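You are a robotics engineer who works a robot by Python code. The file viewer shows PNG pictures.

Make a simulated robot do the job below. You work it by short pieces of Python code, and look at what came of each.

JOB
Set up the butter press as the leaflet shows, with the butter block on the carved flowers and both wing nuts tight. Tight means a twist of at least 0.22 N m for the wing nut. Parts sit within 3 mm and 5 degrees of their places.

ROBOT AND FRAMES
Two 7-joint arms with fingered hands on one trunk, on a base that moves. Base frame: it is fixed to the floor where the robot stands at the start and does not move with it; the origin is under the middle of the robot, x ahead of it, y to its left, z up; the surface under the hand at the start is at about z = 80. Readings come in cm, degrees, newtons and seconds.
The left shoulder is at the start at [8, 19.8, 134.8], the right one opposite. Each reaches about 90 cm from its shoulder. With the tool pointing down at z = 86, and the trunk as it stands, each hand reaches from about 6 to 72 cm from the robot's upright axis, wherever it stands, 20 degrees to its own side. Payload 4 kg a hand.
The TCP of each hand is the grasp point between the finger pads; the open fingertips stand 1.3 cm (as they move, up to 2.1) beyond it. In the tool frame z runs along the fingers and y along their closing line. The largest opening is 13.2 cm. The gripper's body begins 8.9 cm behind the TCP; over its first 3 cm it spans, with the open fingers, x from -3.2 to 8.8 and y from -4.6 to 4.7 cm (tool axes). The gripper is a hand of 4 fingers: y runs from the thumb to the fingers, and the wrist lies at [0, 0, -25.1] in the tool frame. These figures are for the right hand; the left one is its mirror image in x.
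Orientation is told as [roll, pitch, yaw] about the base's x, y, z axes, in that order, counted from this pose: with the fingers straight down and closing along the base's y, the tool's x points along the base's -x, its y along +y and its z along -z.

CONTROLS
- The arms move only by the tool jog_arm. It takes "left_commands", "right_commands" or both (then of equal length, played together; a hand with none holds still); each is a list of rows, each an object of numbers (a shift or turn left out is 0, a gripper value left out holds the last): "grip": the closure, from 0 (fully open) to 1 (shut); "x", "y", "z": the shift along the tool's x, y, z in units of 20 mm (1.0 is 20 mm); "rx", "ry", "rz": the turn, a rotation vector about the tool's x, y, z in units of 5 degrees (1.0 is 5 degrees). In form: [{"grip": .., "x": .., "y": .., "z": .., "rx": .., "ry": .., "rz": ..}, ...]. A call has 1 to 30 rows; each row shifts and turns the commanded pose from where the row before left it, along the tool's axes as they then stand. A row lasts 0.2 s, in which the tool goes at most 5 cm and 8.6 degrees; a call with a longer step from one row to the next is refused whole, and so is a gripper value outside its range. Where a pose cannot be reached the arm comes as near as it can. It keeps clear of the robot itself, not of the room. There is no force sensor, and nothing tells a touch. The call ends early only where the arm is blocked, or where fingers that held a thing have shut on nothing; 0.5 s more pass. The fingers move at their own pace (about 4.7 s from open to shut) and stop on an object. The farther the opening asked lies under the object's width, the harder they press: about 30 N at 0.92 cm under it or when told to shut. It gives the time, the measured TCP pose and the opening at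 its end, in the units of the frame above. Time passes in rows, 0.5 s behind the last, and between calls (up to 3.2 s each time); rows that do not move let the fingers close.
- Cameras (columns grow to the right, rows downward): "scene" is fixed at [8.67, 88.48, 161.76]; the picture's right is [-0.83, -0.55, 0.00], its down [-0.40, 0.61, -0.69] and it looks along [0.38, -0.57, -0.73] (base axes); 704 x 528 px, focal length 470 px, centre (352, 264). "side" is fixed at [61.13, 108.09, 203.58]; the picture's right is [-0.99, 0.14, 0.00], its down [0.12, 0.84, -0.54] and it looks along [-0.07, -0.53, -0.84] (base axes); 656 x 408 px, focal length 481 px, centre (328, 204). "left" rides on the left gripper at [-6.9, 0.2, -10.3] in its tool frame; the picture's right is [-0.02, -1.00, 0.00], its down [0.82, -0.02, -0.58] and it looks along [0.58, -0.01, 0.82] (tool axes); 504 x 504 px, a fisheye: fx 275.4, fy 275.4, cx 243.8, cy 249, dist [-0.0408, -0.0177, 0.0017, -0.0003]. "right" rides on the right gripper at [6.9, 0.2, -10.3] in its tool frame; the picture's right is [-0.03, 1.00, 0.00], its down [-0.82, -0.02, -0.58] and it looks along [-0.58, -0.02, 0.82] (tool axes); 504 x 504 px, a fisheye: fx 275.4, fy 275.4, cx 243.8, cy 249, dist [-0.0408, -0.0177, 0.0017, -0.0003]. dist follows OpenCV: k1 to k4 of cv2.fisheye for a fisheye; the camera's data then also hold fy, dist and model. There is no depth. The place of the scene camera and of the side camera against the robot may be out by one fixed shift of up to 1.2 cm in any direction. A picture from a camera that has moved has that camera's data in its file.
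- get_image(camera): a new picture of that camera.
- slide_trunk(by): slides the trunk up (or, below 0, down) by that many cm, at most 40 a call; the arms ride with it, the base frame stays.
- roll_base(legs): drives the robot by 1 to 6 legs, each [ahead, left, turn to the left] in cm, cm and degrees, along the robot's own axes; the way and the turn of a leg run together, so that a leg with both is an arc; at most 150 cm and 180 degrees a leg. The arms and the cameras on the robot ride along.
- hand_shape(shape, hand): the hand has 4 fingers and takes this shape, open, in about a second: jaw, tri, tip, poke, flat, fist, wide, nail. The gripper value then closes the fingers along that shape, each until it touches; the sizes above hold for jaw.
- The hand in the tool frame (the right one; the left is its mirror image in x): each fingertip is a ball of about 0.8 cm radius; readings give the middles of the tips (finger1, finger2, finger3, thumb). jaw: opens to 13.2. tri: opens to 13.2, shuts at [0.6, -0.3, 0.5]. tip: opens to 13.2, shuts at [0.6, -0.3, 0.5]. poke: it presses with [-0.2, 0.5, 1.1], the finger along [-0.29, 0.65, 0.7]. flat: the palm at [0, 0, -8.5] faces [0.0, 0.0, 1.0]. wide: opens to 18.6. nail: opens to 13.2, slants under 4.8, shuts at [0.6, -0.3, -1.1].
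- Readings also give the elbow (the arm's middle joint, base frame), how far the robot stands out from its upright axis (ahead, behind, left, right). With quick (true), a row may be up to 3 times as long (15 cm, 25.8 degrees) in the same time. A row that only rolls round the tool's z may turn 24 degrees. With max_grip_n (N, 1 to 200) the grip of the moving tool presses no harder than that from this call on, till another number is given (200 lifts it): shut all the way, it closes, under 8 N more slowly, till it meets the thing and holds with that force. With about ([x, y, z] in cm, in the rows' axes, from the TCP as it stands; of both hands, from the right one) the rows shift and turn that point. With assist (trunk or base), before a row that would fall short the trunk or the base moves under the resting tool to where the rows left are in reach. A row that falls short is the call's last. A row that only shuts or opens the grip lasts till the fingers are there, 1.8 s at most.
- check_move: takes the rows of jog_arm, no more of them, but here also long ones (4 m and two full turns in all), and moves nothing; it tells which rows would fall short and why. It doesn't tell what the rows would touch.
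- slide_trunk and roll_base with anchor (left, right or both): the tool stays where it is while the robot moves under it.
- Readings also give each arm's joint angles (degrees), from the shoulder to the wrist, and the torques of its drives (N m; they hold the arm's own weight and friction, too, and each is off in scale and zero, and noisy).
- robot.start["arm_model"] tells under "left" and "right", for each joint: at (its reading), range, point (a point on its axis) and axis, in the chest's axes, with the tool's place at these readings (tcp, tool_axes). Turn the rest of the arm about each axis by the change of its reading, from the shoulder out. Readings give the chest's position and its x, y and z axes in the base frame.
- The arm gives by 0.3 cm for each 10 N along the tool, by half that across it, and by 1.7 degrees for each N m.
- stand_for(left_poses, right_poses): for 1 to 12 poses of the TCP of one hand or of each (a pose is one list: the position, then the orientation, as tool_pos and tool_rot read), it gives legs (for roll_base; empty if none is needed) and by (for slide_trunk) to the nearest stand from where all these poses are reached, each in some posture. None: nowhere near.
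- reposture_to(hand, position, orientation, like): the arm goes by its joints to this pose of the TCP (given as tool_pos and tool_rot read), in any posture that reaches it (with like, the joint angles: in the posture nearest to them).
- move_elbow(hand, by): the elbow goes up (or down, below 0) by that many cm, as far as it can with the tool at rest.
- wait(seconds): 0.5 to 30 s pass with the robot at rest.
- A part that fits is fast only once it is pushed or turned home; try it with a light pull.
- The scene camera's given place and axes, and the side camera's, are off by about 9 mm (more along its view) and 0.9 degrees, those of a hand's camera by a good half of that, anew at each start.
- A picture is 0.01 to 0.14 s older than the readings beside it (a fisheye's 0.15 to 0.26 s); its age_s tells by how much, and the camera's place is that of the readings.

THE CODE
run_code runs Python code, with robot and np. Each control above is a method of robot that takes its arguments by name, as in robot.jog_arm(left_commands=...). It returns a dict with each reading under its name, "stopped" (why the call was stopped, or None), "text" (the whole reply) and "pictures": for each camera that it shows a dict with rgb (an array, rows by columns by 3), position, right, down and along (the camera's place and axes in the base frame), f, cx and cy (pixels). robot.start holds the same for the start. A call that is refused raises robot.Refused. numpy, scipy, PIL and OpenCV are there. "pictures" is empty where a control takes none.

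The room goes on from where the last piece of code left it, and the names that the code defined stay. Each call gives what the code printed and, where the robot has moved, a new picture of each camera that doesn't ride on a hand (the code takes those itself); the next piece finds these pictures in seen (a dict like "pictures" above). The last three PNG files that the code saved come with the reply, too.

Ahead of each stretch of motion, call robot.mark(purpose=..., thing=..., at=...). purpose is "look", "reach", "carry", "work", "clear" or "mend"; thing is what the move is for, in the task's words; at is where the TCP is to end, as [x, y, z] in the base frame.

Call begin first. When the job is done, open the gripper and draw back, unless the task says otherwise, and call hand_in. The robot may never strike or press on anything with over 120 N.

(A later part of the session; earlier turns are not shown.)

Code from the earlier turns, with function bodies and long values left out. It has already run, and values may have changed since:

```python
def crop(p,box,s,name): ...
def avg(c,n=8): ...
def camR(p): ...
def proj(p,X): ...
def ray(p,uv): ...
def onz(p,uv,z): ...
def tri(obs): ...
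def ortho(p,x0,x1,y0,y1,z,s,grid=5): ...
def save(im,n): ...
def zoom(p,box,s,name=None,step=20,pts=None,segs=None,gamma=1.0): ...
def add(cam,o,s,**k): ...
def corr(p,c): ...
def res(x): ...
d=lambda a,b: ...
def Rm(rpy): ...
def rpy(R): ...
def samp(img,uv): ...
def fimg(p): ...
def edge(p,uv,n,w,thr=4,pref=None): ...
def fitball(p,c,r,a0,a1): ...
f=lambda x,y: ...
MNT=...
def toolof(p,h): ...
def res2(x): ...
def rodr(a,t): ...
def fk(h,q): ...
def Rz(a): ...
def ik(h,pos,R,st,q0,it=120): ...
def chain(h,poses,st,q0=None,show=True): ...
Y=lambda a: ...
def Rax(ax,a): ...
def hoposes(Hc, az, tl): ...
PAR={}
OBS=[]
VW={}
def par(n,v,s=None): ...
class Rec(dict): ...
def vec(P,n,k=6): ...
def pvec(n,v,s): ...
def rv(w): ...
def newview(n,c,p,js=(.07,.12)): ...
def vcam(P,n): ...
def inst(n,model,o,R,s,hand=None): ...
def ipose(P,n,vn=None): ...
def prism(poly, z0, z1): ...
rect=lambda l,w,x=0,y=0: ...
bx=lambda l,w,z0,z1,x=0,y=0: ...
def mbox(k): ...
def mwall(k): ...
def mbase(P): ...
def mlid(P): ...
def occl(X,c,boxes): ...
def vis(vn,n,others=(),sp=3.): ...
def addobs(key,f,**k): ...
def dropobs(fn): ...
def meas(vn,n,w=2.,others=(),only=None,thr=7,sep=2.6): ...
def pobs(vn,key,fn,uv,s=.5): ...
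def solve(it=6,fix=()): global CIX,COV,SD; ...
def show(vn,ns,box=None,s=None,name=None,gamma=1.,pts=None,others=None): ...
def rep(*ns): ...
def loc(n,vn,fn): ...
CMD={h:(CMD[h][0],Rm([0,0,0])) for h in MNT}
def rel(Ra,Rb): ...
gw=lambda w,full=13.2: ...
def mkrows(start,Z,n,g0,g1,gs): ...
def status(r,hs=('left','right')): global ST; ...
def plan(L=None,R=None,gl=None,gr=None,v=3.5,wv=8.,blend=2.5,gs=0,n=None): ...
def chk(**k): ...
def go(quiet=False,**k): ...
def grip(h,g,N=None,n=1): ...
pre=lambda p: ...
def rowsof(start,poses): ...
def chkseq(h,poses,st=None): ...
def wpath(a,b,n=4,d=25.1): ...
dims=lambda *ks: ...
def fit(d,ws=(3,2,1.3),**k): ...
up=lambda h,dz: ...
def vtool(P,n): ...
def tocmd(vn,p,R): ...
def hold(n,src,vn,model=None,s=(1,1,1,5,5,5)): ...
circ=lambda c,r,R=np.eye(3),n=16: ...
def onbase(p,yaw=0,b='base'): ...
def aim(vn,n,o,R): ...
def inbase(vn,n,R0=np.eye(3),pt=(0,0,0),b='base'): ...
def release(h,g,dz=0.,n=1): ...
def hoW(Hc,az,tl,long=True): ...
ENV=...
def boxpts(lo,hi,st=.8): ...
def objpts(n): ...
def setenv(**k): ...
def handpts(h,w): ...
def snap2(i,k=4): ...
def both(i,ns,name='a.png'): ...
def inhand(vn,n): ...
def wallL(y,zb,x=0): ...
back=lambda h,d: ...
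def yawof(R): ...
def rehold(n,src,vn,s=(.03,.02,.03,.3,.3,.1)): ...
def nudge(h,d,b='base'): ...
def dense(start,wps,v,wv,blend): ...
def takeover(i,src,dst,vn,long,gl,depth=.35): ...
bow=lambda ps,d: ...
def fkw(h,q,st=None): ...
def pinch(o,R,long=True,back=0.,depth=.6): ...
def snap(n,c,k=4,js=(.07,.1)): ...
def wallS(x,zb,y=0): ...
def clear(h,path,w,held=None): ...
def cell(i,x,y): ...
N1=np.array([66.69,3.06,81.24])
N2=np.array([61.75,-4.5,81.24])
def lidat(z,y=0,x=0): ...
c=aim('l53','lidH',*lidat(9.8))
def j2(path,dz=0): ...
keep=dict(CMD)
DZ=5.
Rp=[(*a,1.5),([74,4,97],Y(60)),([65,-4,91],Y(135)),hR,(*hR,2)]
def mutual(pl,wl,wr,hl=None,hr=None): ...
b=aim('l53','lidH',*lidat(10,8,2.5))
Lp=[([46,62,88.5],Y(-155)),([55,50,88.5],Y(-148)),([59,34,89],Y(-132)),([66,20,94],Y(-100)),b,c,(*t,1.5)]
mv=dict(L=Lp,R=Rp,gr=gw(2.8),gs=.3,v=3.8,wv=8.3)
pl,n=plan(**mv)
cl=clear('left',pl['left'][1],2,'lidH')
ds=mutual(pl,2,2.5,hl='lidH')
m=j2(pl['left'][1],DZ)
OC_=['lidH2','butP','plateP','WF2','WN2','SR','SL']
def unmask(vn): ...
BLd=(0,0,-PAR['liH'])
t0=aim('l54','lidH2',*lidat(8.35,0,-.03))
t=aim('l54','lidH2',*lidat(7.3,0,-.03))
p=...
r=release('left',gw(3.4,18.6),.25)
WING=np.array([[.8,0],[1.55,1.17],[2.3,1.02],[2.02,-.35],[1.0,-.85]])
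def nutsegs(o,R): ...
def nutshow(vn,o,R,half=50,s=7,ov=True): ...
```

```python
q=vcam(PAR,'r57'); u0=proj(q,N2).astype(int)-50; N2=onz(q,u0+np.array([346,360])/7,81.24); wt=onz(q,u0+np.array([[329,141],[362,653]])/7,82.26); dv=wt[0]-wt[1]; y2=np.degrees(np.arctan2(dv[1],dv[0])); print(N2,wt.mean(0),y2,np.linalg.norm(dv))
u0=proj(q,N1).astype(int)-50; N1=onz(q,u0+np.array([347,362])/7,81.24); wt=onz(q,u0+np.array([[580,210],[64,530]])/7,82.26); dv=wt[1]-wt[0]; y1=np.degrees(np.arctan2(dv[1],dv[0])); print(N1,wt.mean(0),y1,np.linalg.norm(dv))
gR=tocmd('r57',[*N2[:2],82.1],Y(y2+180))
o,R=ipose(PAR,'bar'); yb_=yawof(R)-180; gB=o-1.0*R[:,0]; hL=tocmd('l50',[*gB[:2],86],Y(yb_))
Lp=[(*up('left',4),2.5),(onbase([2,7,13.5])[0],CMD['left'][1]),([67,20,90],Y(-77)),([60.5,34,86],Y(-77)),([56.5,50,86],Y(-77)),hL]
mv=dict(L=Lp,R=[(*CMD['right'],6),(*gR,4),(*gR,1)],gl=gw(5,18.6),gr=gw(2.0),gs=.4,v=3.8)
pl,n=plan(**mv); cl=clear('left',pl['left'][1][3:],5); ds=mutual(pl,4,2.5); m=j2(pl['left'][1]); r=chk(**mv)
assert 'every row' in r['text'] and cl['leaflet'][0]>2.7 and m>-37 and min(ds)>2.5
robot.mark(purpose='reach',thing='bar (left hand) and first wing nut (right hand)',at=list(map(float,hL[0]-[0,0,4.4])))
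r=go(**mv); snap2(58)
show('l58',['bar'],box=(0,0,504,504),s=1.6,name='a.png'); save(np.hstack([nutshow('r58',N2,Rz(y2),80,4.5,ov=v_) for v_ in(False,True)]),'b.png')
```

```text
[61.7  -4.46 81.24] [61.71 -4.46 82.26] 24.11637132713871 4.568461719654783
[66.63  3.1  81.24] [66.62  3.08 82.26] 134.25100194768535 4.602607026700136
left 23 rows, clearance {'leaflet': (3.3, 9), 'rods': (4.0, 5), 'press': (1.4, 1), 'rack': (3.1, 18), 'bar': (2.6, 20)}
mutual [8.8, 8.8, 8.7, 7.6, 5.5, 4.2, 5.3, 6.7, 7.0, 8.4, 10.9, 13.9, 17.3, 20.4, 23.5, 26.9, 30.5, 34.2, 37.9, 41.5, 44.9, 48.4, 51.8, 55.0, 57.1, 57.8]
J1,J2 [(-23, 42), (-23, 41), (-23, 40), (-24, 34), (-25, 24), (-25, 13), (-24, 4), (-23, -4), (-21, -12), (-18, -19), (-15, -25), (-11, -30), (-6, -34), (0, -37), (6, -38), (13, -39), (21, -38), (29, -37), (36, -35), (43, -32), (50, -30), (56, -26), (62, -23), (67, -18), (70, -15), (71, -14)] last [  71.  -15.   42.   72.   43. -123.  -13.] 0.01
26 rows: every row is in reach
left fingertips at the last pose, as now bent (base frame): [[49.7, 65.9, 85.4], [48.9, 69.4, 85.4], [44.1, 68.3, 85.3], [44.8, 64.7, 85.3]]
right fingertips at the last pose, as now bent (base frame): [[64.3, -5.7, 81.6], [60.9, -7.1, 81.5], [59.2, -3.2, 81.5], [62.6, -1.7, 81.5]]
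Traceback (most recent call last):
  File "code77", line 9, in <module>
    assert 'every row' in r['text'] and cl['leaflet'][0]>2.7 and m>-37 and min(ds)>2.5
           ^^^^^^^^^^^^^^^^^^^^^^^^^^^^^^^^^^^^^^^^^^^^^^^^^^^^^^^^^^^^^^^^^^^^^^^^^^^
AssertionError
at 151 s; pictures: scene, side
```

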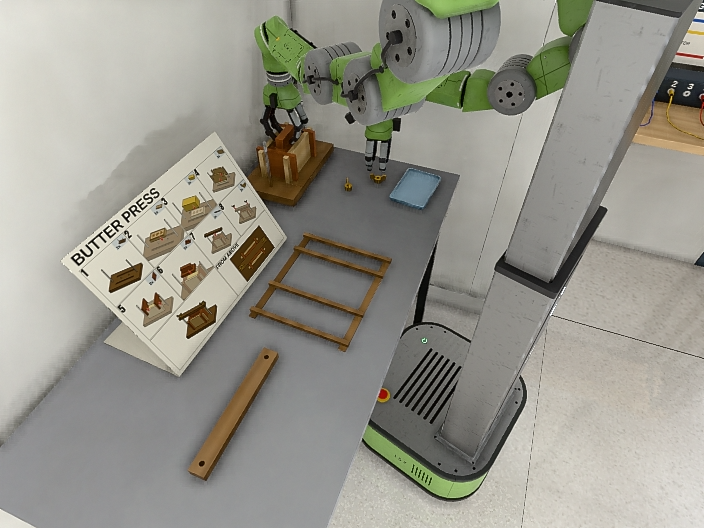

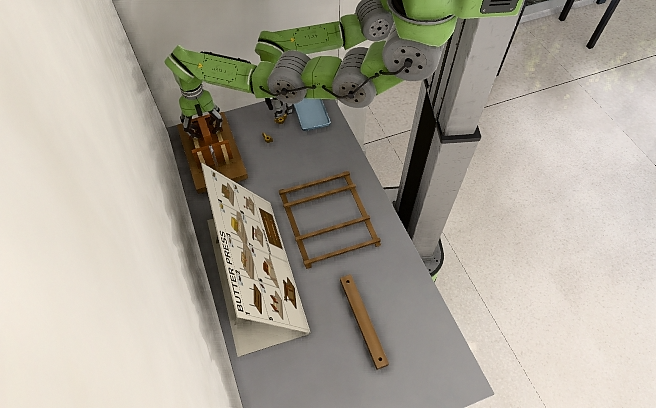

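```python
lean=lambda a_,y_=-77:Rax([-np.sin(np.radians(12)),np.cos(np.radians(12)),0],a_)@Y(y_)
print(-lean(10)[:,2])
Lp=[(*up('left',4.3),2.5),(onbase([2,7,13.7])[0],CMD['left'][1]),([66.5,20,90],lean(4)),([59.5,34,86],lean(11)),([55.5,50,86],lean(9)),hL]; mv['L']=Lp
pl,n=plan(**mv); cl=clear('left',pl['left'][1][3:],5); ds=mutual(pl,4,2.5); m=j2(pl['left'][1]); r=chk(**mv)
assert 'every row' in r['text'] and cl['leaflet'][0]>2.7 and m>-37 and min(ds)>2.5
robot.mark(purpose='reach',thing='bar (left hand) and first wing nut (right hand)',at=list(map(float,hL[0]-[0,0,4.4])))
r=go(**mv); snap2(58)
show('l58',['bar'],box=(0,0,504,504),s=1.6,name='a.png'); save(np.hstack([nutshow('r58',N2,Rz(y2),80,4.5,ov=v_) for v_ in(False,True)]),'b.png')
```

```text
[0.17 0.04 0.98]
left 23 rows, clearance {'leaflet': (3.5, 9), 'rods': (4.1, 5), 'press': (1.6, 1), 'rack': (2.6, 13), 'bar': (2.7, 21)}
mutual [8.8, 8.8, 8.7, 7.6, 5.6, 4.2, 5.3, 6.9, 7.1, 8.5, 10.9, 13.9, 17.2, 20.5, 23.4, 26.8, 30.4, 34.0, 37.7, 41.2, 44.7, 48.2, 51.7, 55.0, 57.1, 57.8]
J1,J2 [(-23, 42), (-23, 41), (-23, 40), (-24, 34), (-25, 24), (-25, 13), (-24, 4), (-22, -3), (-20, -11), (-17, -17), (-14, -23), (-10, -27), (-4, -30), (0, -32), (6, -34), (13, -34), (20, -34), (27, -32), (34, -30), (40, -28), (47, -26), (54, -24), (61, -20), (66, -17), (70, -14), (71, -13)] last [  71.  -13.   39.   74.   43. -124.  -13.] 0.01
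26 rows: every row is in reach
left fingertips at the last pose, as now bent (base frame): [[49.7, 65.9, 85.4], [48.9, 69.4, 85.4], [44.1, 68.3, 85.3], [44.8, 64.7, 85.3]]
right fingertips at the last pose, as now bent (base frame): [[64.3, -5.7, 81.6], [60.9, -7.1, 81.5], [59.2, -3.2, 81.5], [62.6, -1.7, 81.5]]
t 157.5 left [46.89 67.02 85.71] [  0.2   0.  -78. ] dpos [-0.03 -0.13 -0.13] drot [0.19 0.   0.1 ] w 4.99
   q [71.1, -17.9, 48.0, 67.9, 41.6, -120.9, -14.4] tq [-0.61, 8.42, 10.37, 6.54, 0.01, 0.1, 0.03] tips [[-1.91, 3.35, 0.53], [1.82, 3.26, 0.52], [1.82, -3.23, 0.46], [-1.83, -3.33, 0.55]]
t 157.5 right [61.71 -4.43 82.06] [   0.1   -0.3 -156. ] dpos [0.01 0.03 0.01] drot [ 0.02 -0.35 -0.21] w 2.15
   q [-7.7, -40.7, 74.6, 49.3, 148.9, 100.3, -140.4] tq [-1.3, 6.86, 14.43, 5.94, 0.32, 0.08, -0.21] tips [[1.87, 1.77, 0.44], [-1.75, 1.84, 0.57], [-1.8, -1.77, 0.48], [1.89, -1.88, 0.5]]
   base [23.79, 13.64, -3.1] chest [23.61, 13.31, 139.13]
at 158 s; pictures: scene, side, a.png, b.png
```

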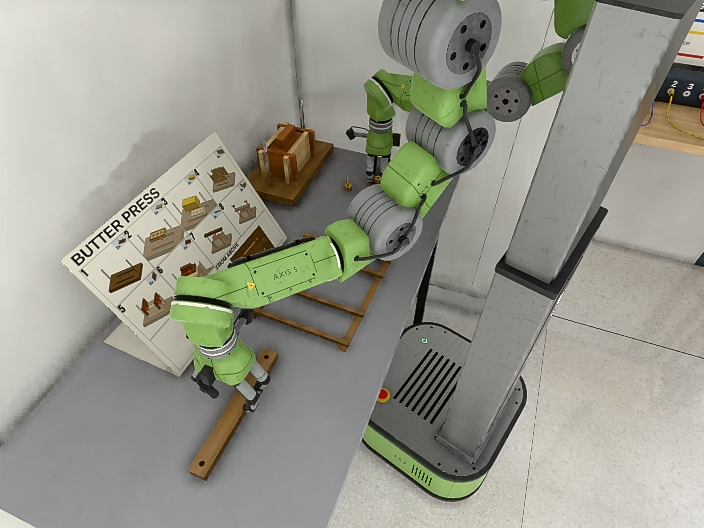

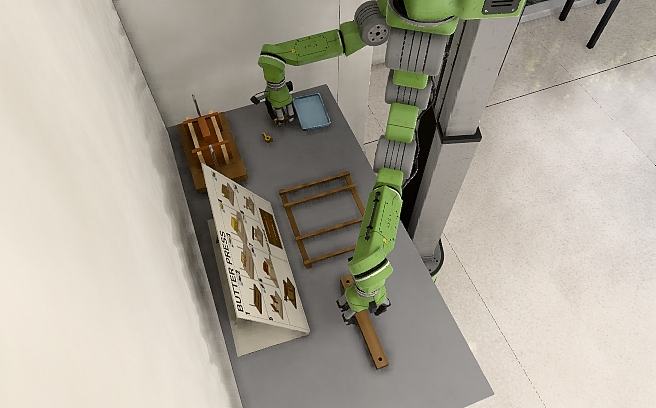

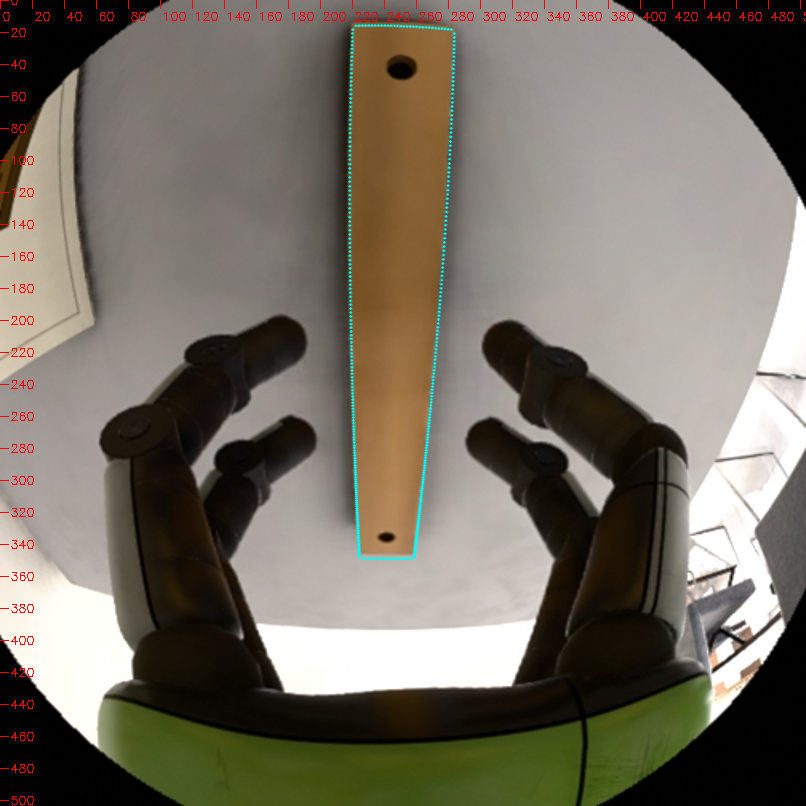

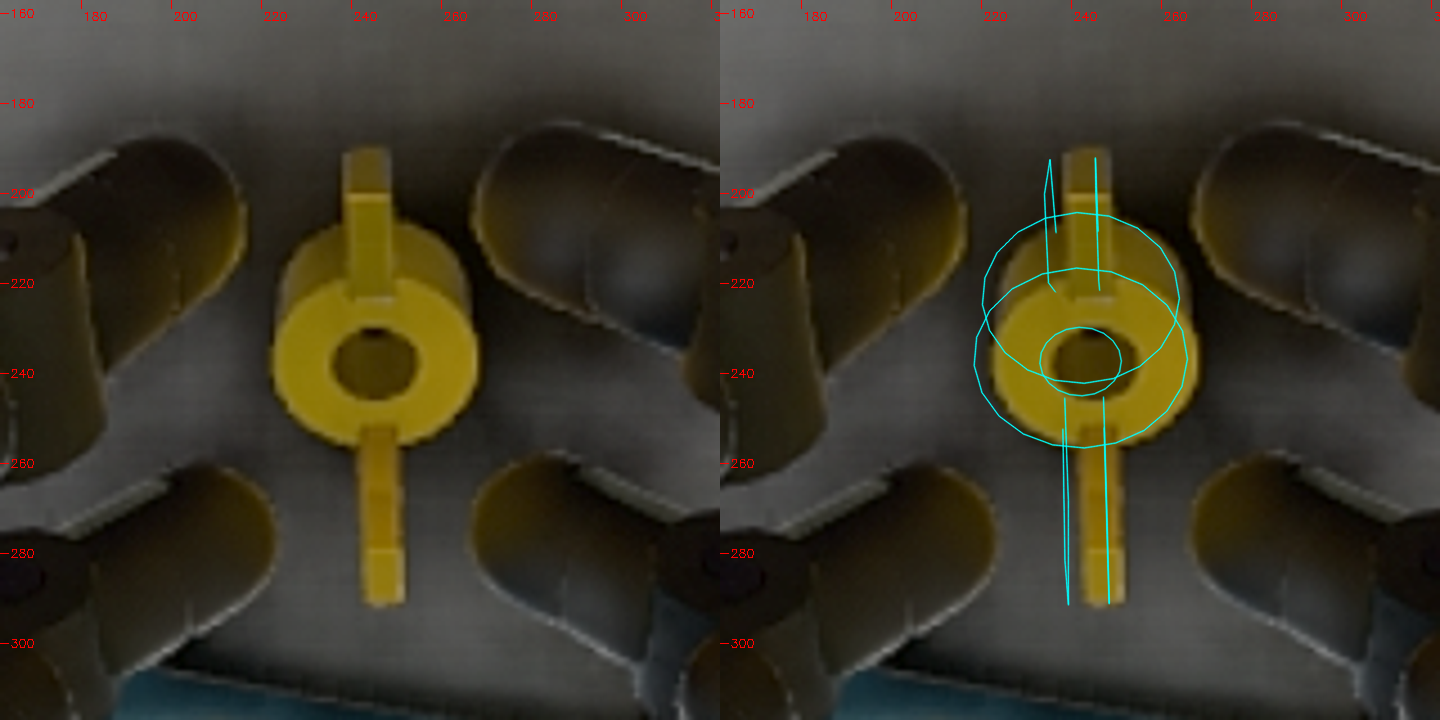

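```python
def cobs(vn,key,n,cf,rn,w=2.5,thr=8,sel=None):
    # circle (centre cf(P) in the part's frame, normal z, radius parameter rn)
    q=vcam(PAR,vn); o,R=ipose(PAR,n,vn); an=np.linspace(0,2*np.pi,36,endpoint=False)
    if sel is not None: an=an[sel(an)]
    D=np.c_[np.cos(an),np.sin(an),0*an]; c=np.array(cf(PAR),float); X=(c+PAR[rn]*D)@R.T+o; uv=proj(q,X); tg=proj(q,X+1e-3*np.c_[-np.sin(an),np.cos(an),0*an]@R.T)-uv; tg/=np.linalg.norm(tg,axis=1)[:,None]
    e,ok=edge(VW[vn]['p'],uv,np.c_[-tg[:,1],tg[:,0]],w,thr); e=e[ok]
    if len(e)<6: print('no circle',vn,key); return
    p=VW[vn]['p']; Dc=ray(p,e)@camR(p).T
    def f(P):
        q=vcam(P,vn); o,R=ipose(P,n,vn); d=Dc@np.array([q['right'],q['down'],q['along']])@R; c0=(q['position']-o)@R-np.array(cf(P),float); t=-c0[2]/d[:,2]
        return (np.linalg.norm((c0+t[:,None]*d)[:,:2],axis=1)-P[rn])/t*275
    addobs((vn,key),f,w=np.full(len(e),1/.3/np.sqrt(1+len(e)*.12)),sc=.6,e=e)
par('holR',.48,.1); par('nutR',1.02,.05); par('nutr',.43,.05)
def barfit(vn,n,extra=(),**k):
    for w in(4,2,1.5):
        for m_ in (n,*extra): meas(vn,m_,w,**k)
        for s in(-1,1): cobs(vn,n+f'hole{s}',n,lambda P,s=s:[s*P['holS'],0,0],'holR',min(w,2.5))
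        solve()
    print([(o['key'],len(o['e']),round(float(np.median(np.abs(o['f'](PAR)))),2)) for o in OBS if 'e' in o and o['key'][0]==vn])
barfit('l58','bar'); rep('bar','vl58'); dims('holS','holR','brL','brW','brH')
o,R=ipose(PAR,'bar'); gB=o-1.0*R[:,0]; gL=tocmd('l58',[*gB[:2],81.58],Y(yawof(R)-180))
r=go(L=[gL],R=[CMD['right']],gl=gw(4.6,18.6),gr=1,v=1.5); snap2(59); barfit('l59','bar'); inhand('l59','bar'); rep('vl59')
assert np.abs(vec(PAR,'vl59')[:3]).max()<.25
r=grip('left',1,25); assert 2.5<r['left_gripper_width']<3.4
snap2(60,6); hold('barH','bar','l60',s=(.3,.3,.15,.5,.5,2)); barfit('l60','barH'); rep('barH'); dims('holS','holR'); print(r['right_gripper_width'],r['right_fingertips'])
show('l60',['barH'],box=(120,0,380,440),s=2,name='a.png'); save(np.hstack([nutshow('r60',N2,Rz(y2),80,4.5,ov=v_) for v_ in(False,True)]),'b.png')
```

```text
[(('l58', 'bar'), 248, 0.2), (('l58', 'barhole-1'), 36, 0.14), (('l58', 'barhole1'), 36, 0.21)]
bar [46.57 68.   81.87] eul [  0.     0.   102.15] d [-0.01  0.    0.36] sd [0.05 0.04 0.03 0.03 0.03 0.08]
vl58 [-0.05  0.11  0.07  0.1   0.02  0.02] sd [0.04 0.04 0.04 0.09 0.1  0.07]
{}
{'holS': 11.01, 'holR': 0.46, 'brL': 25.55, 'brW': 3.17, 'brH': 1.75}
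t 159.2 left [46.92 67.01 81.44] [  0.2  -0.1 -77.9] dpos [ 0.03 -0.13 -0.05] drot [0.03 0.05 0.02] w 4.56
   q [71.2, -14.6, 41.4, 64.7, 36.6, -111.6, -19.5] tq [-0.15, 8.65, 9.88, 6.56, 0.03, 0.07, 0.01] tips [[-1.73, 3.03, 0.48], [1.74, 2.99, 0.48], [1.81, -3.06, 0.47], [-1.79, -3.14, 0.54]]
t 159.2 right [61.72 -4.43 82.05] [   0.1   -0.3 -156. ] dpos [0.02 0.03 0.  ] drot [ 0.02 -0.35 -0.21] w 0.22
   q [-7.7, -40.7, 74.6, 49.3, 148.9, 100.3, -140.4] tq [-1.24, 6.33, 15.01, 6.48, 0.18, 0.09, -0.16] tips [[1.79, 0.67, 0.47], [-1.81, 0.65, 0.41], [-1.79, -0.64, 0.45], [1.86, -0.57, 0.46]]
   base [23.79, 13.63, -3.1] chest [23.62, 13.31, 139.13]
[(('l59', 'bar'), 205, 0.18), (('l59', 'barhole-1'), 36, 0.17), (('l59', 'barhole1'), 36, 0.39)]
bar in tool [ 1.1  -0.02 -0.35] axes [[1.0, 0.0, 0.001], [0.0, -1.0, -0.003], [0.001, 0.003, -1.0]]
vl59 [ 0.02  0.   -0.04  0.06  0.02  0.01] sd [0.03 0.03 0.03 0.09 0.1  0.06]
{}
t 160.7 left [46.92 67.03 81.41] [  0.2  -0.1 -77.9] dpos [ 0.03 -0.11 -0.08] drot [0.03 0.05 0.02] w 2.82
   q [71.2, -14.6, 41.4, 64.7, 36.6, -111.6, -19.6] tq [0.01, 9.7, 9.97, 6.48, 0.04, 0.03, 0.01] tips [[-1.79, 2.2, 0.38], [1.81, 2.11, 0.39], [1.81, -2.02, 0.37], [-1.77, -2.03, 0.48]]
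   base [23.79, 13.64, -3.1] chest [23.63, 13.33, 139.13]
[(('l60', 'barH'), 193, 0.13), (('l60', 'barHhole-1'), 36, 0.11), (('l60', 'barHhole1'), 36, 0.19)]
barH [ 1.1   0.07 -0.44] eul [-179.8    -0.41   -0.68] d [ 0.01 -0.44 -0.68] sd [0.03 0.02 0.04 0.46 0.18 0.05]
{}
{'holS': 11.02, 'holR': 0.47}
0.25 [[1.79, 0.67, 0.47], [-1.81, 0.65, 0.41], [-1.79, -0.64, 0.45], [1.86, -0.57, 0.46]]
at 161 s; pictures: scene, side, a.png, b.png
```

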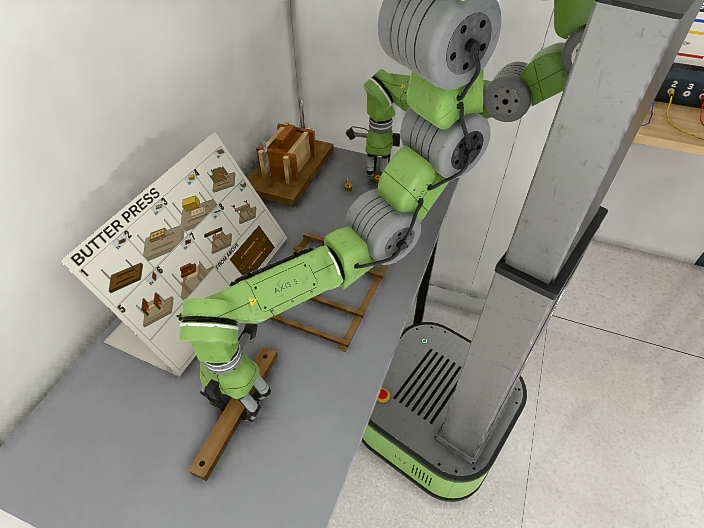

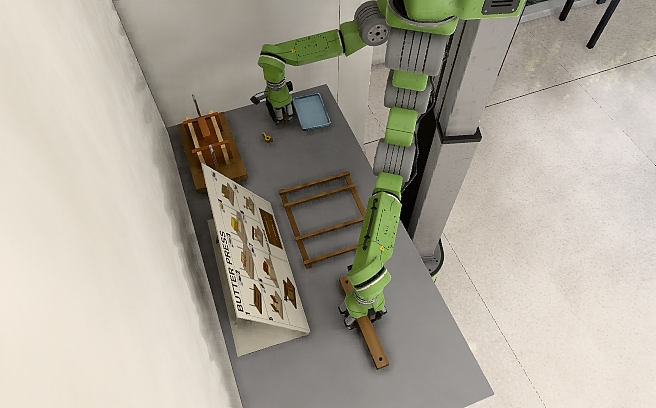

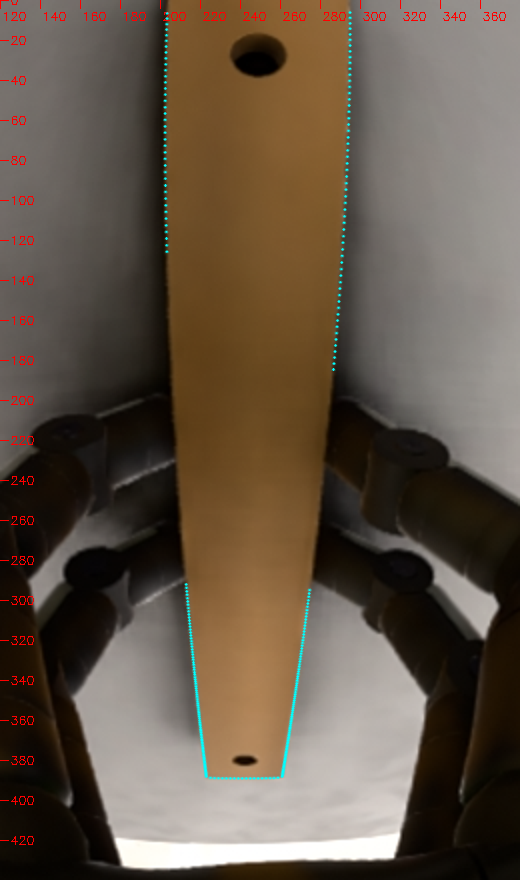

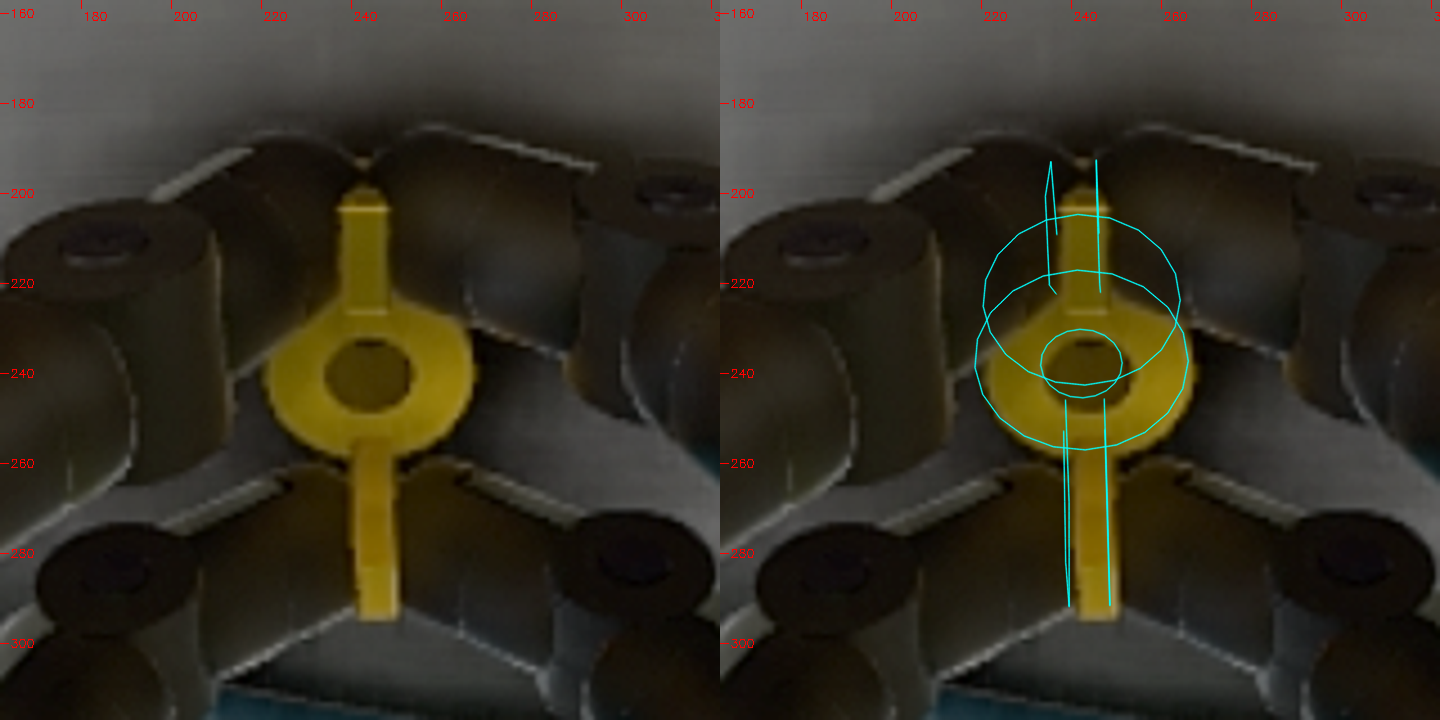

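```python
def barat(z,y=0,x=0,yaw=0): return onbase([x,y,z+PAR['brH']],yaw)
ENV.pop('bar',None); t=aim('l54','barH',*barat(14.8,3.0)); b=aim('l54','barH',*barat(14.8,9,5))
Lp=[(*up('left',4.3),2),([55,50,86.5],lean(9)),([59.5,34,87],lean(11)),([66.5,21,92],lean(5)),b,(*t,2.5)]; mv=dict(L=Lp,v=3.6)
pl,n=plan(**mv,R=[CMD['right']]); cl=clear('left',pl['left'][1][3:],3.2,'barH'); ds=mutual(pl,3.2,.5,hl='barH'); m=j2(pl['left'][1]); r=chk(**mv)
assert 'every row' in r['text'] and cl['leaflet'][0]>2.7 and m>-38 and min(ds)>2.5
robot.mark(purpose='carry',thing='bar',at=list(map(float,aim('l54','barH',*barat(10.3))[0])))
r=go(**mv); snap('l61','left',8); VW['l61']['mask'][:190,60:440]=0
rehold('barH2','barH','l61',s=(.1,.1,.1,.5,.5,.3)); OC_=['barH2','lidP','WF2','WN2','SR','SL']; barfit('l61','barH2',['base','WF2','SR','lidP'],others=OC_,thr=5); rep('barH2','vl61'); BB=(0,0,-PAR['brH']); inbase('l61','barH2',pt=BB)
def rodsegs(s,z0=11,r_=.4,d=(0,0)):
    S_=[]
    for z in(z0,PAR['rodH']):
        c=circ(onbase([s*PAR['rodS']+d[0],d[1],z])[0],r_); S_+=list(zip(c,c[1:]+c[:1]))
    return S_
def rodshow(vn,s,half=35,sc=8,ov=True):
    q=vcam(PAR,vn); u=proj(q,onbase([s*11,0,13])[0]).astype(int); return zoom(q,(u[0]-half,u[1]-half,u[0]+half,u[1]+half),sc,segs=rodsegs(s) if ov else None)
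show('l61',['base']+OC_,box=(40,0,440,440),s=2,name='a.png',gamma=.8); save(np.vstack([np.hstack([rodshow('l61',s,ov=v_) for s in(-1,1)]) for v_ in(0,1)]),'b.png')
```

```text
left 23 rows, clearance {'leaflet': (4.6, 13), 'rods': (1.8, 23), 'press': (4.2, 22), 'rack': (3.3, 5)}
mutual [55.6, 55.5, 54.6, 52.5, 49.1, 45.7, 42.2, 38.7, 35.2, 31.7, 28.1, 24.6, 21.2, 18.0, 15.2, 12.8, 10.5, 7.3, 4.6, 3.0, 3.7, 5.4, 6.8, 7.8, 8.8, 9.2]
J1,J2 [(71, -14), (71, -15), (70, -17), (67, -21), (61, -25), (55, -28), (48, -31), (42, -33), (35, -35), (28, -37), (22, -39), (15, -39), (8, -39), (2, -38), (-2, -36), (-7, -33), (-11, -29), (-15, -24), (-18, -18), (-21, -12), (-24, -4), (-26, 3), (-26, 12), (-26, 22), (-26, 29), (-26, 32)] last [ -26.   32.   42.   23.   41. -120.   83.] 0.02
26 rows: every row is in reach
left fingertips at the last pose, as now bent (base frame): [[84.8, 3.2, 98.5], [83.9, 6.7, 98.5], [79.9, 5.8, 98.5], [80.7, 2.3, 98.4]]
Traceback (most recent call last):
  File "code80", line 6, in <module>
    assert 'every row' in r['text'] and cl['leaflet'][0]>2.7 and m>-38 and min(ds)>2.5
           ^^^^^^^^^^^^^^^^^^^^^^^^^^^^^^^^^^^^^^^^^^^^^^^^^^^^^^^^^^^^^^^^^^^^^^^^^^^
AssertionError
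at 161 s; pictures: scene, side
```

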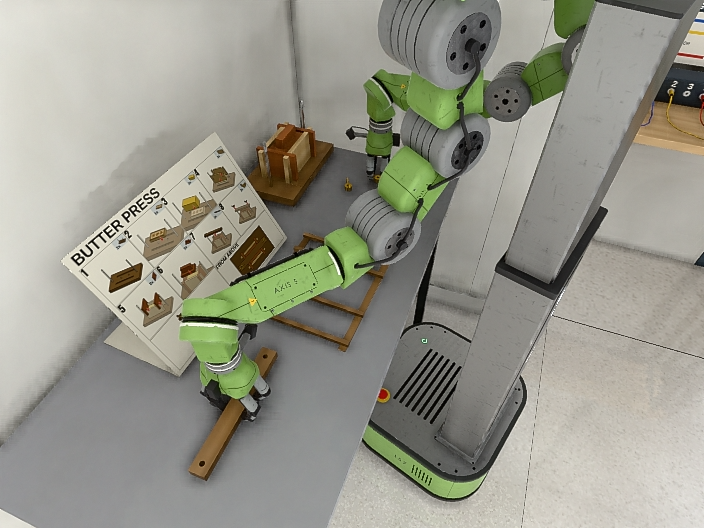

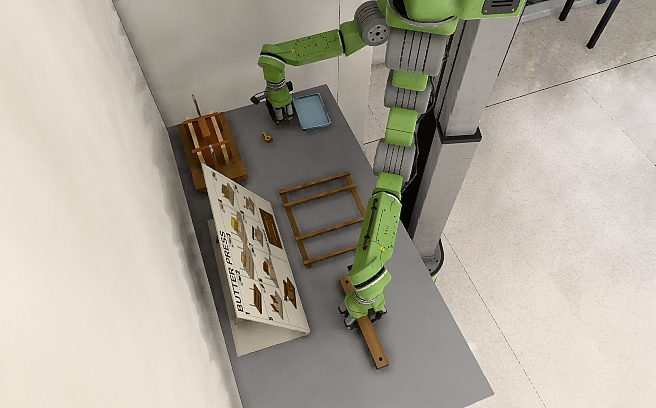

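```python
b=aim('l54','barH',*barat(14.8,8,5.3))
Lp=[(*up('left',4.3),2),([55.5,50,86.5],lean(15)),([60.3,34,87],lean(18)),([67,21,92],lean(8)),b,(*t,2.5)]; mv=dict(L=Lp,v=3.6)
pl,n=plan(**mv,R=[CMD['right']]); cl=clear('left',pl['left'][1][3:],3.2,'barH'); ds=mutual(pl,3.2,.5,hl='barH'); m=j2(pl['left'][1]); r=chk(**mv)
assert 'every row' in r['text'] and cl['leaflet'][0]>2.7 and m>-37 and min(ds)>2.5
robot.mark(purpose='carry',thing='bar',at=list(map(float,aim('l54','barH',*barat(10.3))[0])))
r=go(**mv); snap('l61','left',8); VW['l61']['mask'][:190,60:440]=0
rehold('barH2','barH','l61',s=(.1,.1,.1,.5,.5,.3)); OC_=['barH2','lidP','WF2','WN2','SR','SL']; barfit('l61','barH2',['base','WF2','SR','lidP'],others=OC_,thr=5); rep('barH2','vl61'); BB=(0,0,-PAR['brH']); inbase('l61','barH2',pt=BB)
def rodsegs(s,z0=11,r_=.4,d=(0,0)):
    S_=[]
    for z in(z0,PAR['rodH']):
        c=circ(onbase([s*PAR['rodS']+d[0],d[1],z])[0],r_); S_+=list(zip(c,c[1:]+c[:1]))
    return S_
def rodshow(vn,s,half=35,sc=8,ov=True):
    q=vcam(PAR,vn); u=proj(q,onbase([s*11,0,13])[0]).astype(int); return zoom(q,(u[0]-half,u[1]-half,u[0]+half,u[1]+half),sc,segs=rodsegs(s) if ov else None)
show('l61',['base']+OC_,box=(40,0,440,440),s=2,name='a.png',gamma=.8); save(np.vstack([np.hstack([rodshow('l61',s,ov=v_) for s in(-1,1)]) for v_ in(0,1)]),'b.png')
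```

```text
left 23 rows, clearance {'leaflet': (3.5, 12), 'rods': (1.8, 23), 'press': (4.2, 22), 'rack': (3.1, 5)}
mutual [55.6, 55.5, 54.7, 52.5, 49.2, 45.7, 42.3, 38.8, 35.3, 31.8, 28.3, 24.8, 21.4, 18.2, 15.4, 13.1, 10.6, 7.4, 4.9, 3.7, 4.5, 6.2, 7.3, 8.1, 8.9, 9.2]
J1,J2 [(71, -14), (71, -15), (70, -17), (66, -20), (60, -23), (53, -26), (47, -28), (40, -29), (33, -30), (27, -32), (21, -33), (15, -33), (9, -32), (4, -31), (0, -30), (-5, -28), (-10, -25), (-14, -21), (-17, -15), (-20, -9), (-23, -2), (-25, 5), (-26, 14), (-26, 23), (-26, 29), (-26, 32)] last [ -27.   32.   42.   22.   40. -120.   83.] 0.02
26 rows: every row is in reach
left fingertips at the last pose, as now bent (base frame): [[84.8, 3.2, 98.5], [83.9, 6.7, 98.5], [79.9, 5.8, 98.5], [80.7, 2.3, 98.4]]
t 166.4 left [82.36  4.3  98.9 ] [ -0.1   0.5 -76.9] dpos [ 0.05 -0.23 -0.  ] drot [ 0.39  0.13 -0.26] w 2.82
   q [-26.5, 32.3, 44.3, 19.8, 40.2, -119.2, 83.3] tq [0.16, 19.64, 12.46, 6.93, -0.04, 0.16, -0.01] tips [[-1.79, 2.2, 0.38], [1.81, 2.11, 0.39], [1.81, -2.02, 0.37], [-1.86, -2.0, 0.35]]
   base [23.79, 13.63, -3.1] chest [23.88, 13.25, 138.88]
[(('l61', 'barH2'), 185, 0.41), (('l61', 'base'), 128, 0.15), (('l61', 'WF2'), 65, 0.12), (('l61', 'SR'), 60, 0.13), (('l61', 'lidP'), 62, 0.32), (('l61', 'barH2hole-1'), 34, 0.24), (('l61', 'barH2hole1'), 36, 0.13)]
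barH2 [ 1.15  0.06 -0.53] eul [-179.8    -0.98   -0.7 ] d [-0.01 -0.57 -0.02] sd [0.03 0.02 0.04 0.46 0.19 0.05]
vl61 [ 0.01  0.03 -0.1  -0.    0.03  0.  ] sd [0.03 0.03 0.04 0.08 0.07 0.08]
{}
barH2 in base [-0.07  3.01 14.84] rot [0.35 0.54 0.28]
at 166 s; pictures: scene, side, a.png, b.png
```

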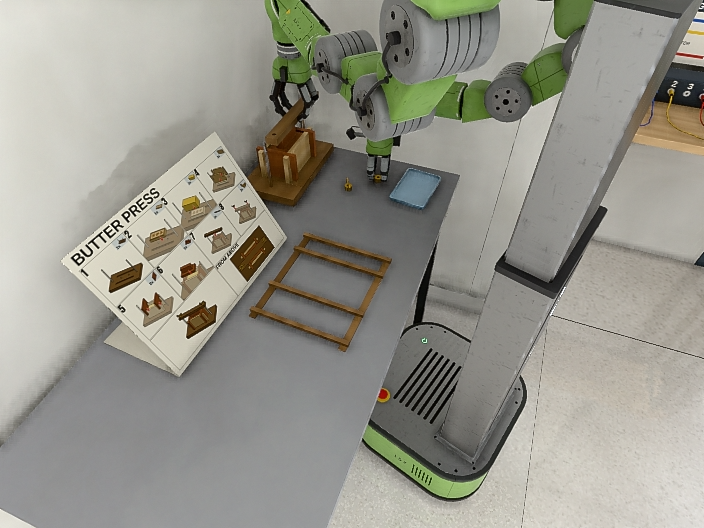

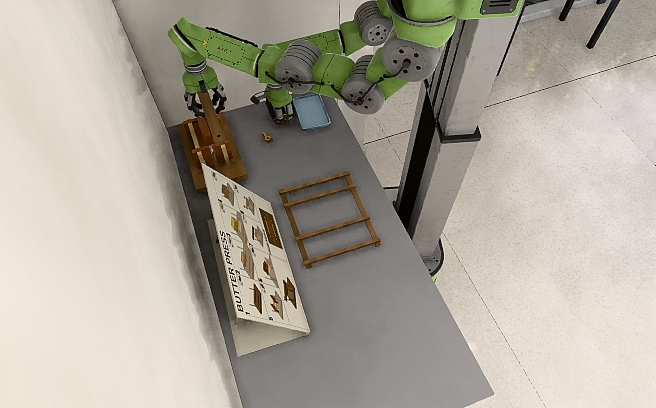

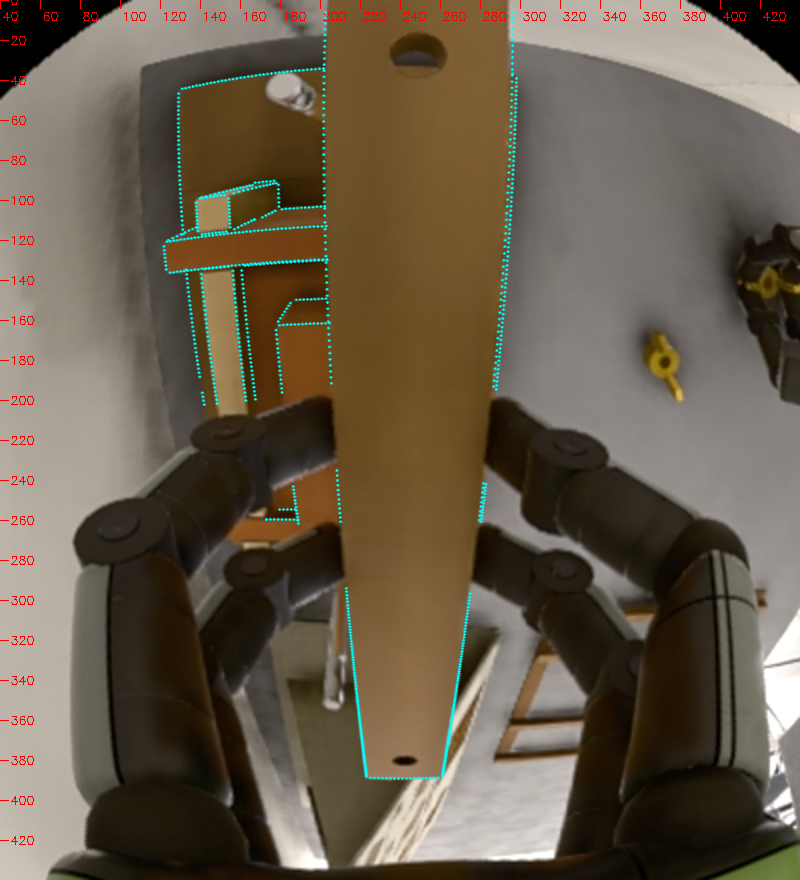

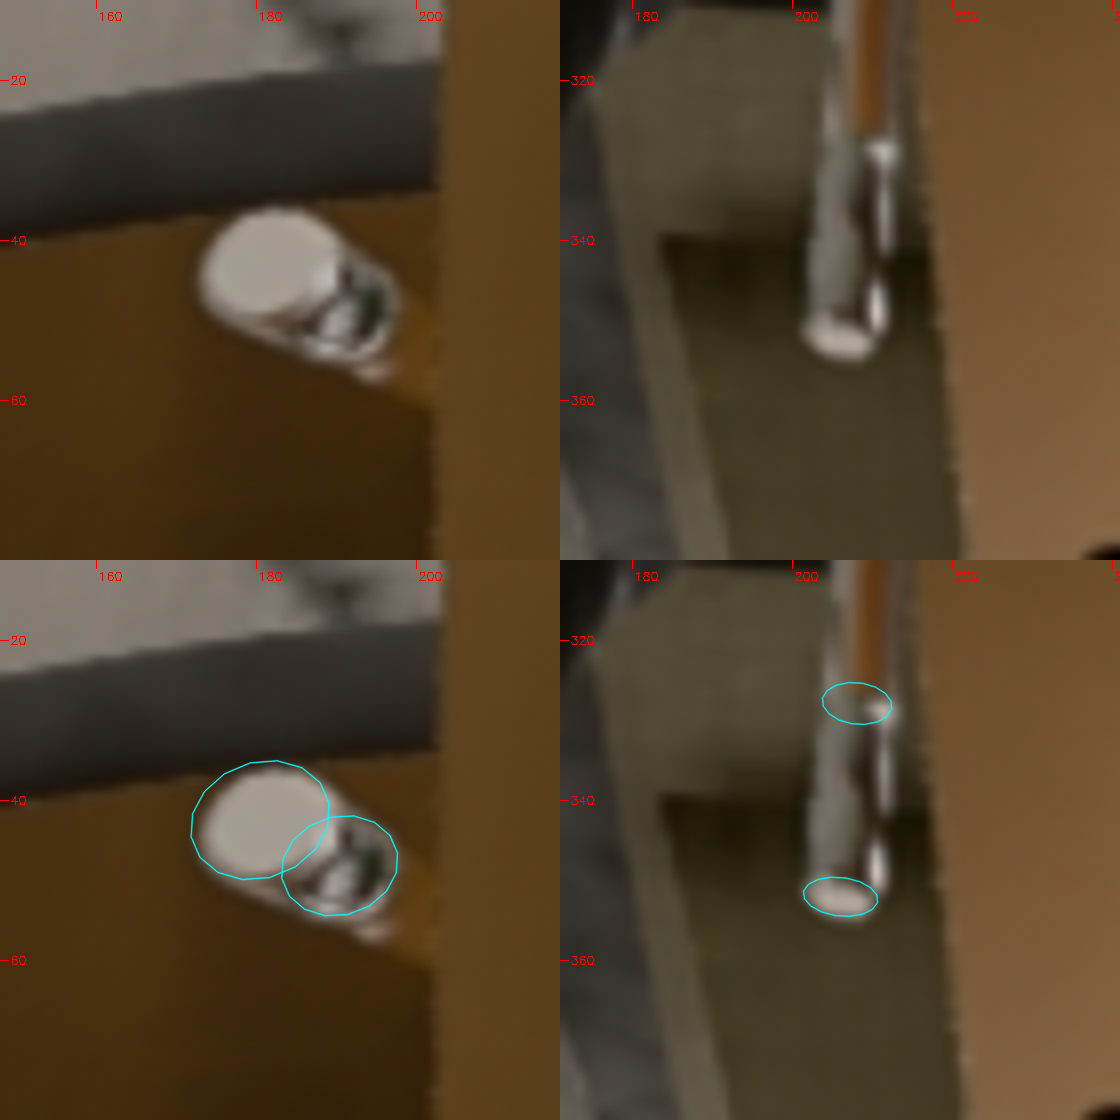

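```python
dropobs(lambda k:k[0]=='l61' and k[1].startswith('barH2')); OC_[0]='barH'
par('rodR',.36,.05)
for s in(-1,1): pobs('l61',f'rod{s}',loc('base','l61',lambda P,s=s:[s*P['rodS'],0,P['rodH']]),proj(vcam(PAR,'l61'),onbase([s*PAR['rodS'],0,PAR['rodH']])[0])+(np.array([.8,.2]) if s<0 else np.array([-.1,.5])),.4)
solve(); inbase('l61','barH',pt=BB); dims('rodS','rodH','holS')
t=aim('l61','barH',*barat(14.1)); t0=aim('l61','barH',*barat(14.7,.4))
r=go(L=[t0,(*t,1.5)],v=1,blend=1.5); snap('l62','left',8); VW['l62']['mask'][:190,60:440]=0
fit({'l62':['base','WF2','WN2','SR']},ws=(4,2,1.2),others=OC_,thr=5); rep('vl62')
def holes(vn,n='barH'): return [inbase(vn,n,pt=(s*PAR['holS'],0,-PAR['brH'])) for s in(-1,1)]
hh=holes('l62')
def holeshow(vn,n,s,half=30,sc=9):
    q=vcam(PAR,vn); o,R=ipose(PAR,n,vn); S_=rodsegs(s)[16:]
    for z in(0,-PAR['brH']):
        c=circ(o+R@[s*PAR['holS'],0,z],PAR['holR'],R); S_+=list(zip(c,c[1:]+c[:1]))[::2]
    u=proj(q,o+R@[s*11,0,0]).astype(int); return np.vstack([zoom(q,(u[0]-half,u[1]-half+4,u[0]+half,u[1]+half-4),sc,segs=x_) for x_ in(None,S_)])
save(np.hstack([holeshow('l62','barH',s) for s in(-1,1)]),'b.png'); show('l62',['base']+OC_,box=(80,0,420,440),s=2,name='a.png',gamma=.8)
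```

```text
barH in base [-0.11  2.99 14.73] rot [ 0.4  -0.01  0.32]
{'rodS': 11.05, 'rodH': 13.71, 'holS': 11.02}
t 168.7 left [85.16  5.24 98.14] [  0.7   0.4 -77.4] dpos [-0.02 -0.1  -0.13] drot [-0.    0.03 -0.07] w 2.81
   q [-24.6, 40.1, 35.2, 18.4, 36.8, -114.1, 78.0] tq [0.44, 21.23, 12.72, 6.59, 0.07, -0.01, 0.0] tips [[-1.83, 2.19, 0.39], [1.81, 2.11, 0.39], [1.81, -2.02, 0.37], [-1.8, -2.02, 0.43]]
   base [23.79, 13.63, -3.1] chest [23.9, 13.25, 138.88]
[(('l62', 'base'), 128, 0.14), (('l62', 'WF2'), 66, 0.13), (('l62', 'WN2'), 50, 0.24), (('l62', 'SR'), 57, 0.16)]
vl62 [-0.03 -0.02  0.02 -0.02 -0.01 -0.03] sd [0.02 0.02 0.03 0.08 0.08 0.06]
{}
barH in base [-10.87   0.08  14.07] rot [-0.5  -0.05 -0.32]
barH in base [11.17 -0.05 14.09] rot [-0.5  -0.05 -0.32]
at 169 s; pictures: scene, side, b.png, a.png
```

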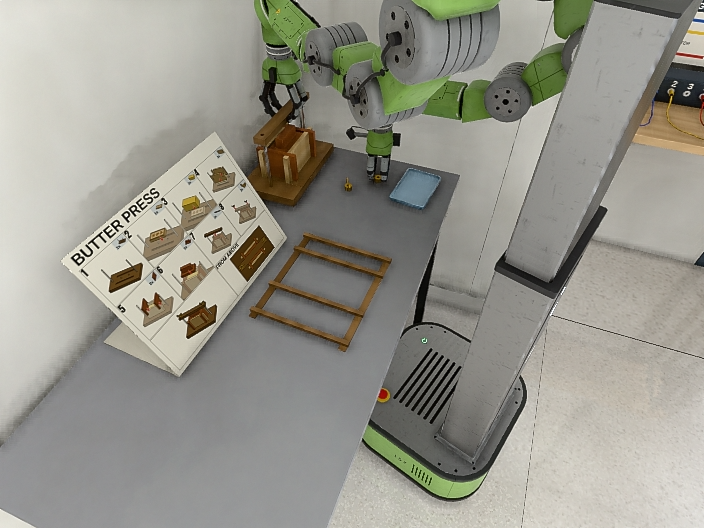

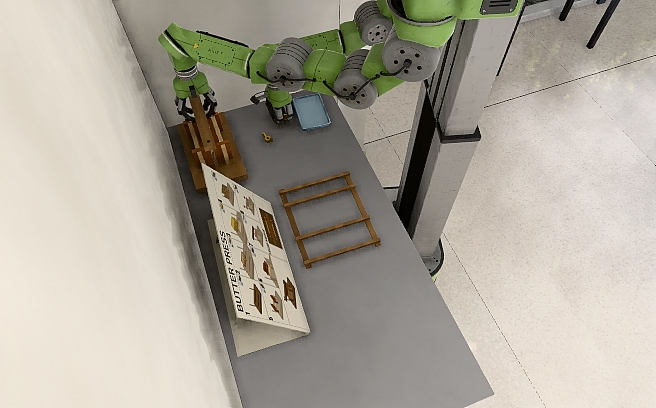

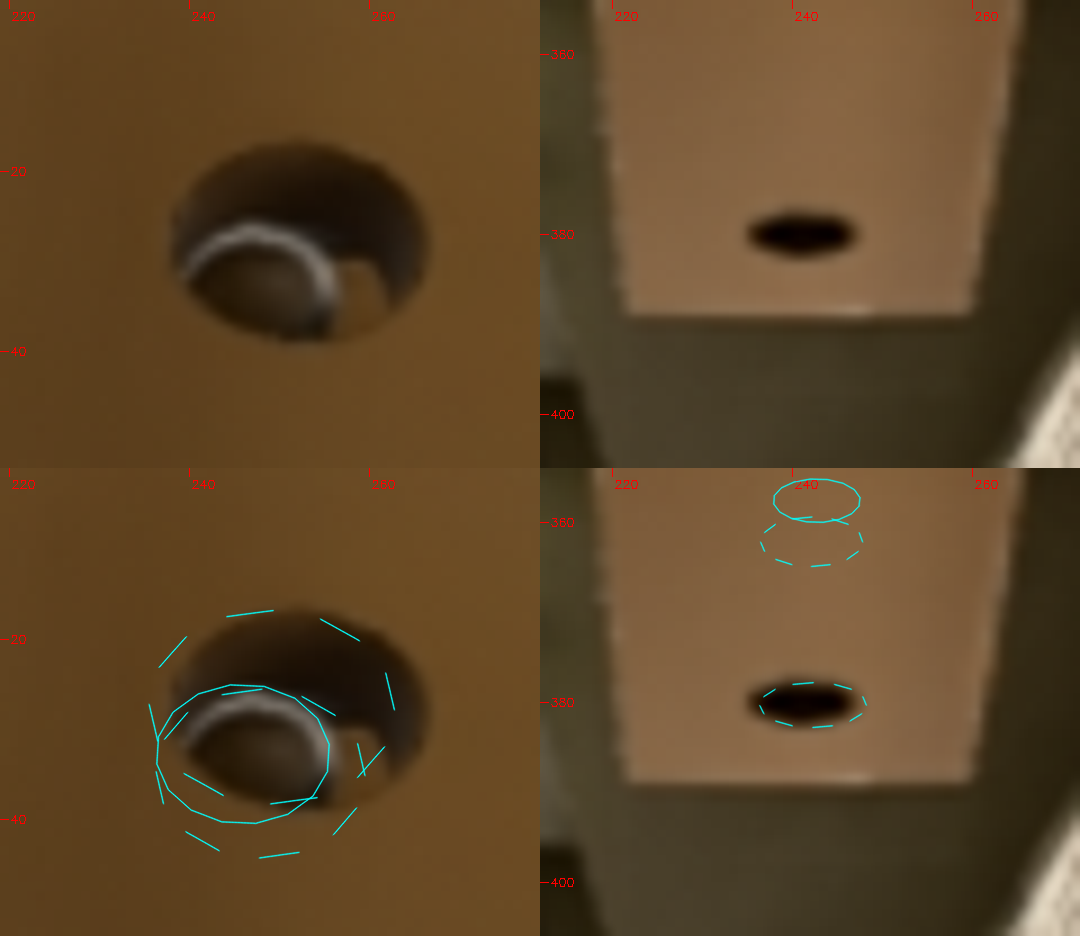

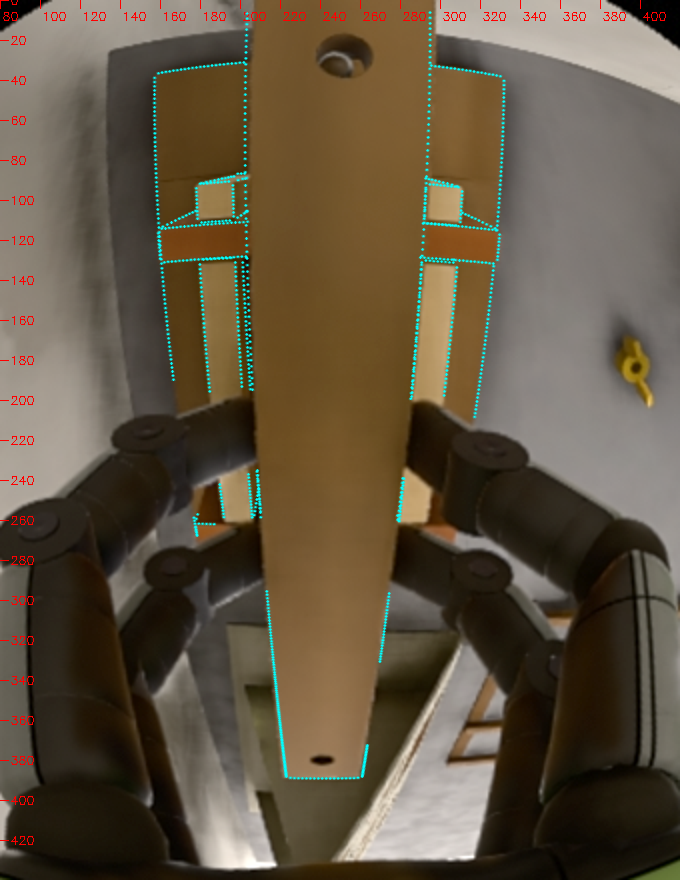

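```python
import inspect
robot.mark(purpose='carry',thing='bar',at=[85.2,5.2,94.3])
p,R=nudge('left',[-.12,0,-.2]); R=Rz(.5)@R
go(L=[(p,R,2)])
snap2(63); v='l63'; VW[v]['mask'][:190,60:440]=0
fit({v:['base','WF2','WN2','SR']},ws=(4,2,1.2),others=OC_,thr=5)
print(holes(v))
from PIL import Image
Image.fromarray(np.hstack([holeshow(v,'barH',s) for s in(-1,1)])).save('h.png')
```

```text
t 169.8 left [85.12  5.13 98.18] [  0.6   0.5 -77. ] dpos [-0.09 -0.09  0.11] drot [0.1  0.13 0.03] w 2.81
   q [-24.7, 40.7, 34.5, 18.0, 36.6, -113.7, 78.4] tq [-0.51, 21.28, 12.11, 6.32, -0.09, 0.15, -0.01] tips [[-1.83, 2.19, 0.39], [1.81, 2.11, 0.39], [1.81, -2.02, 0.37], [-1.8, -2.02, 0.43]]
   base [23.79, 13.63, -3.1] chest [23.91, 13.25, 138.88]
[(('l63', 'base'), 128, 0.17), (('l63', 'WF2'), 67, 0.13), (('l63', 'WN2'), 60, 0.17), (('l63', 'SR'), 54, 0.14)]
barH in base [-10.9   -0.02  13.96] rot [-0.38 -0.16  0.19]
barH in base [11.15  0.05 14.03] rot [-0.38 -0.16  0.19]
[(array([-10.9 ,  -0.02,  13.96]), array([-0.38, -0.16,  0.19])), (array([11.15,  0.05, 14.03]), array([-0.38, -0.16,  0.19]))]
at 170 s; pictures: scene, side, h.png
```

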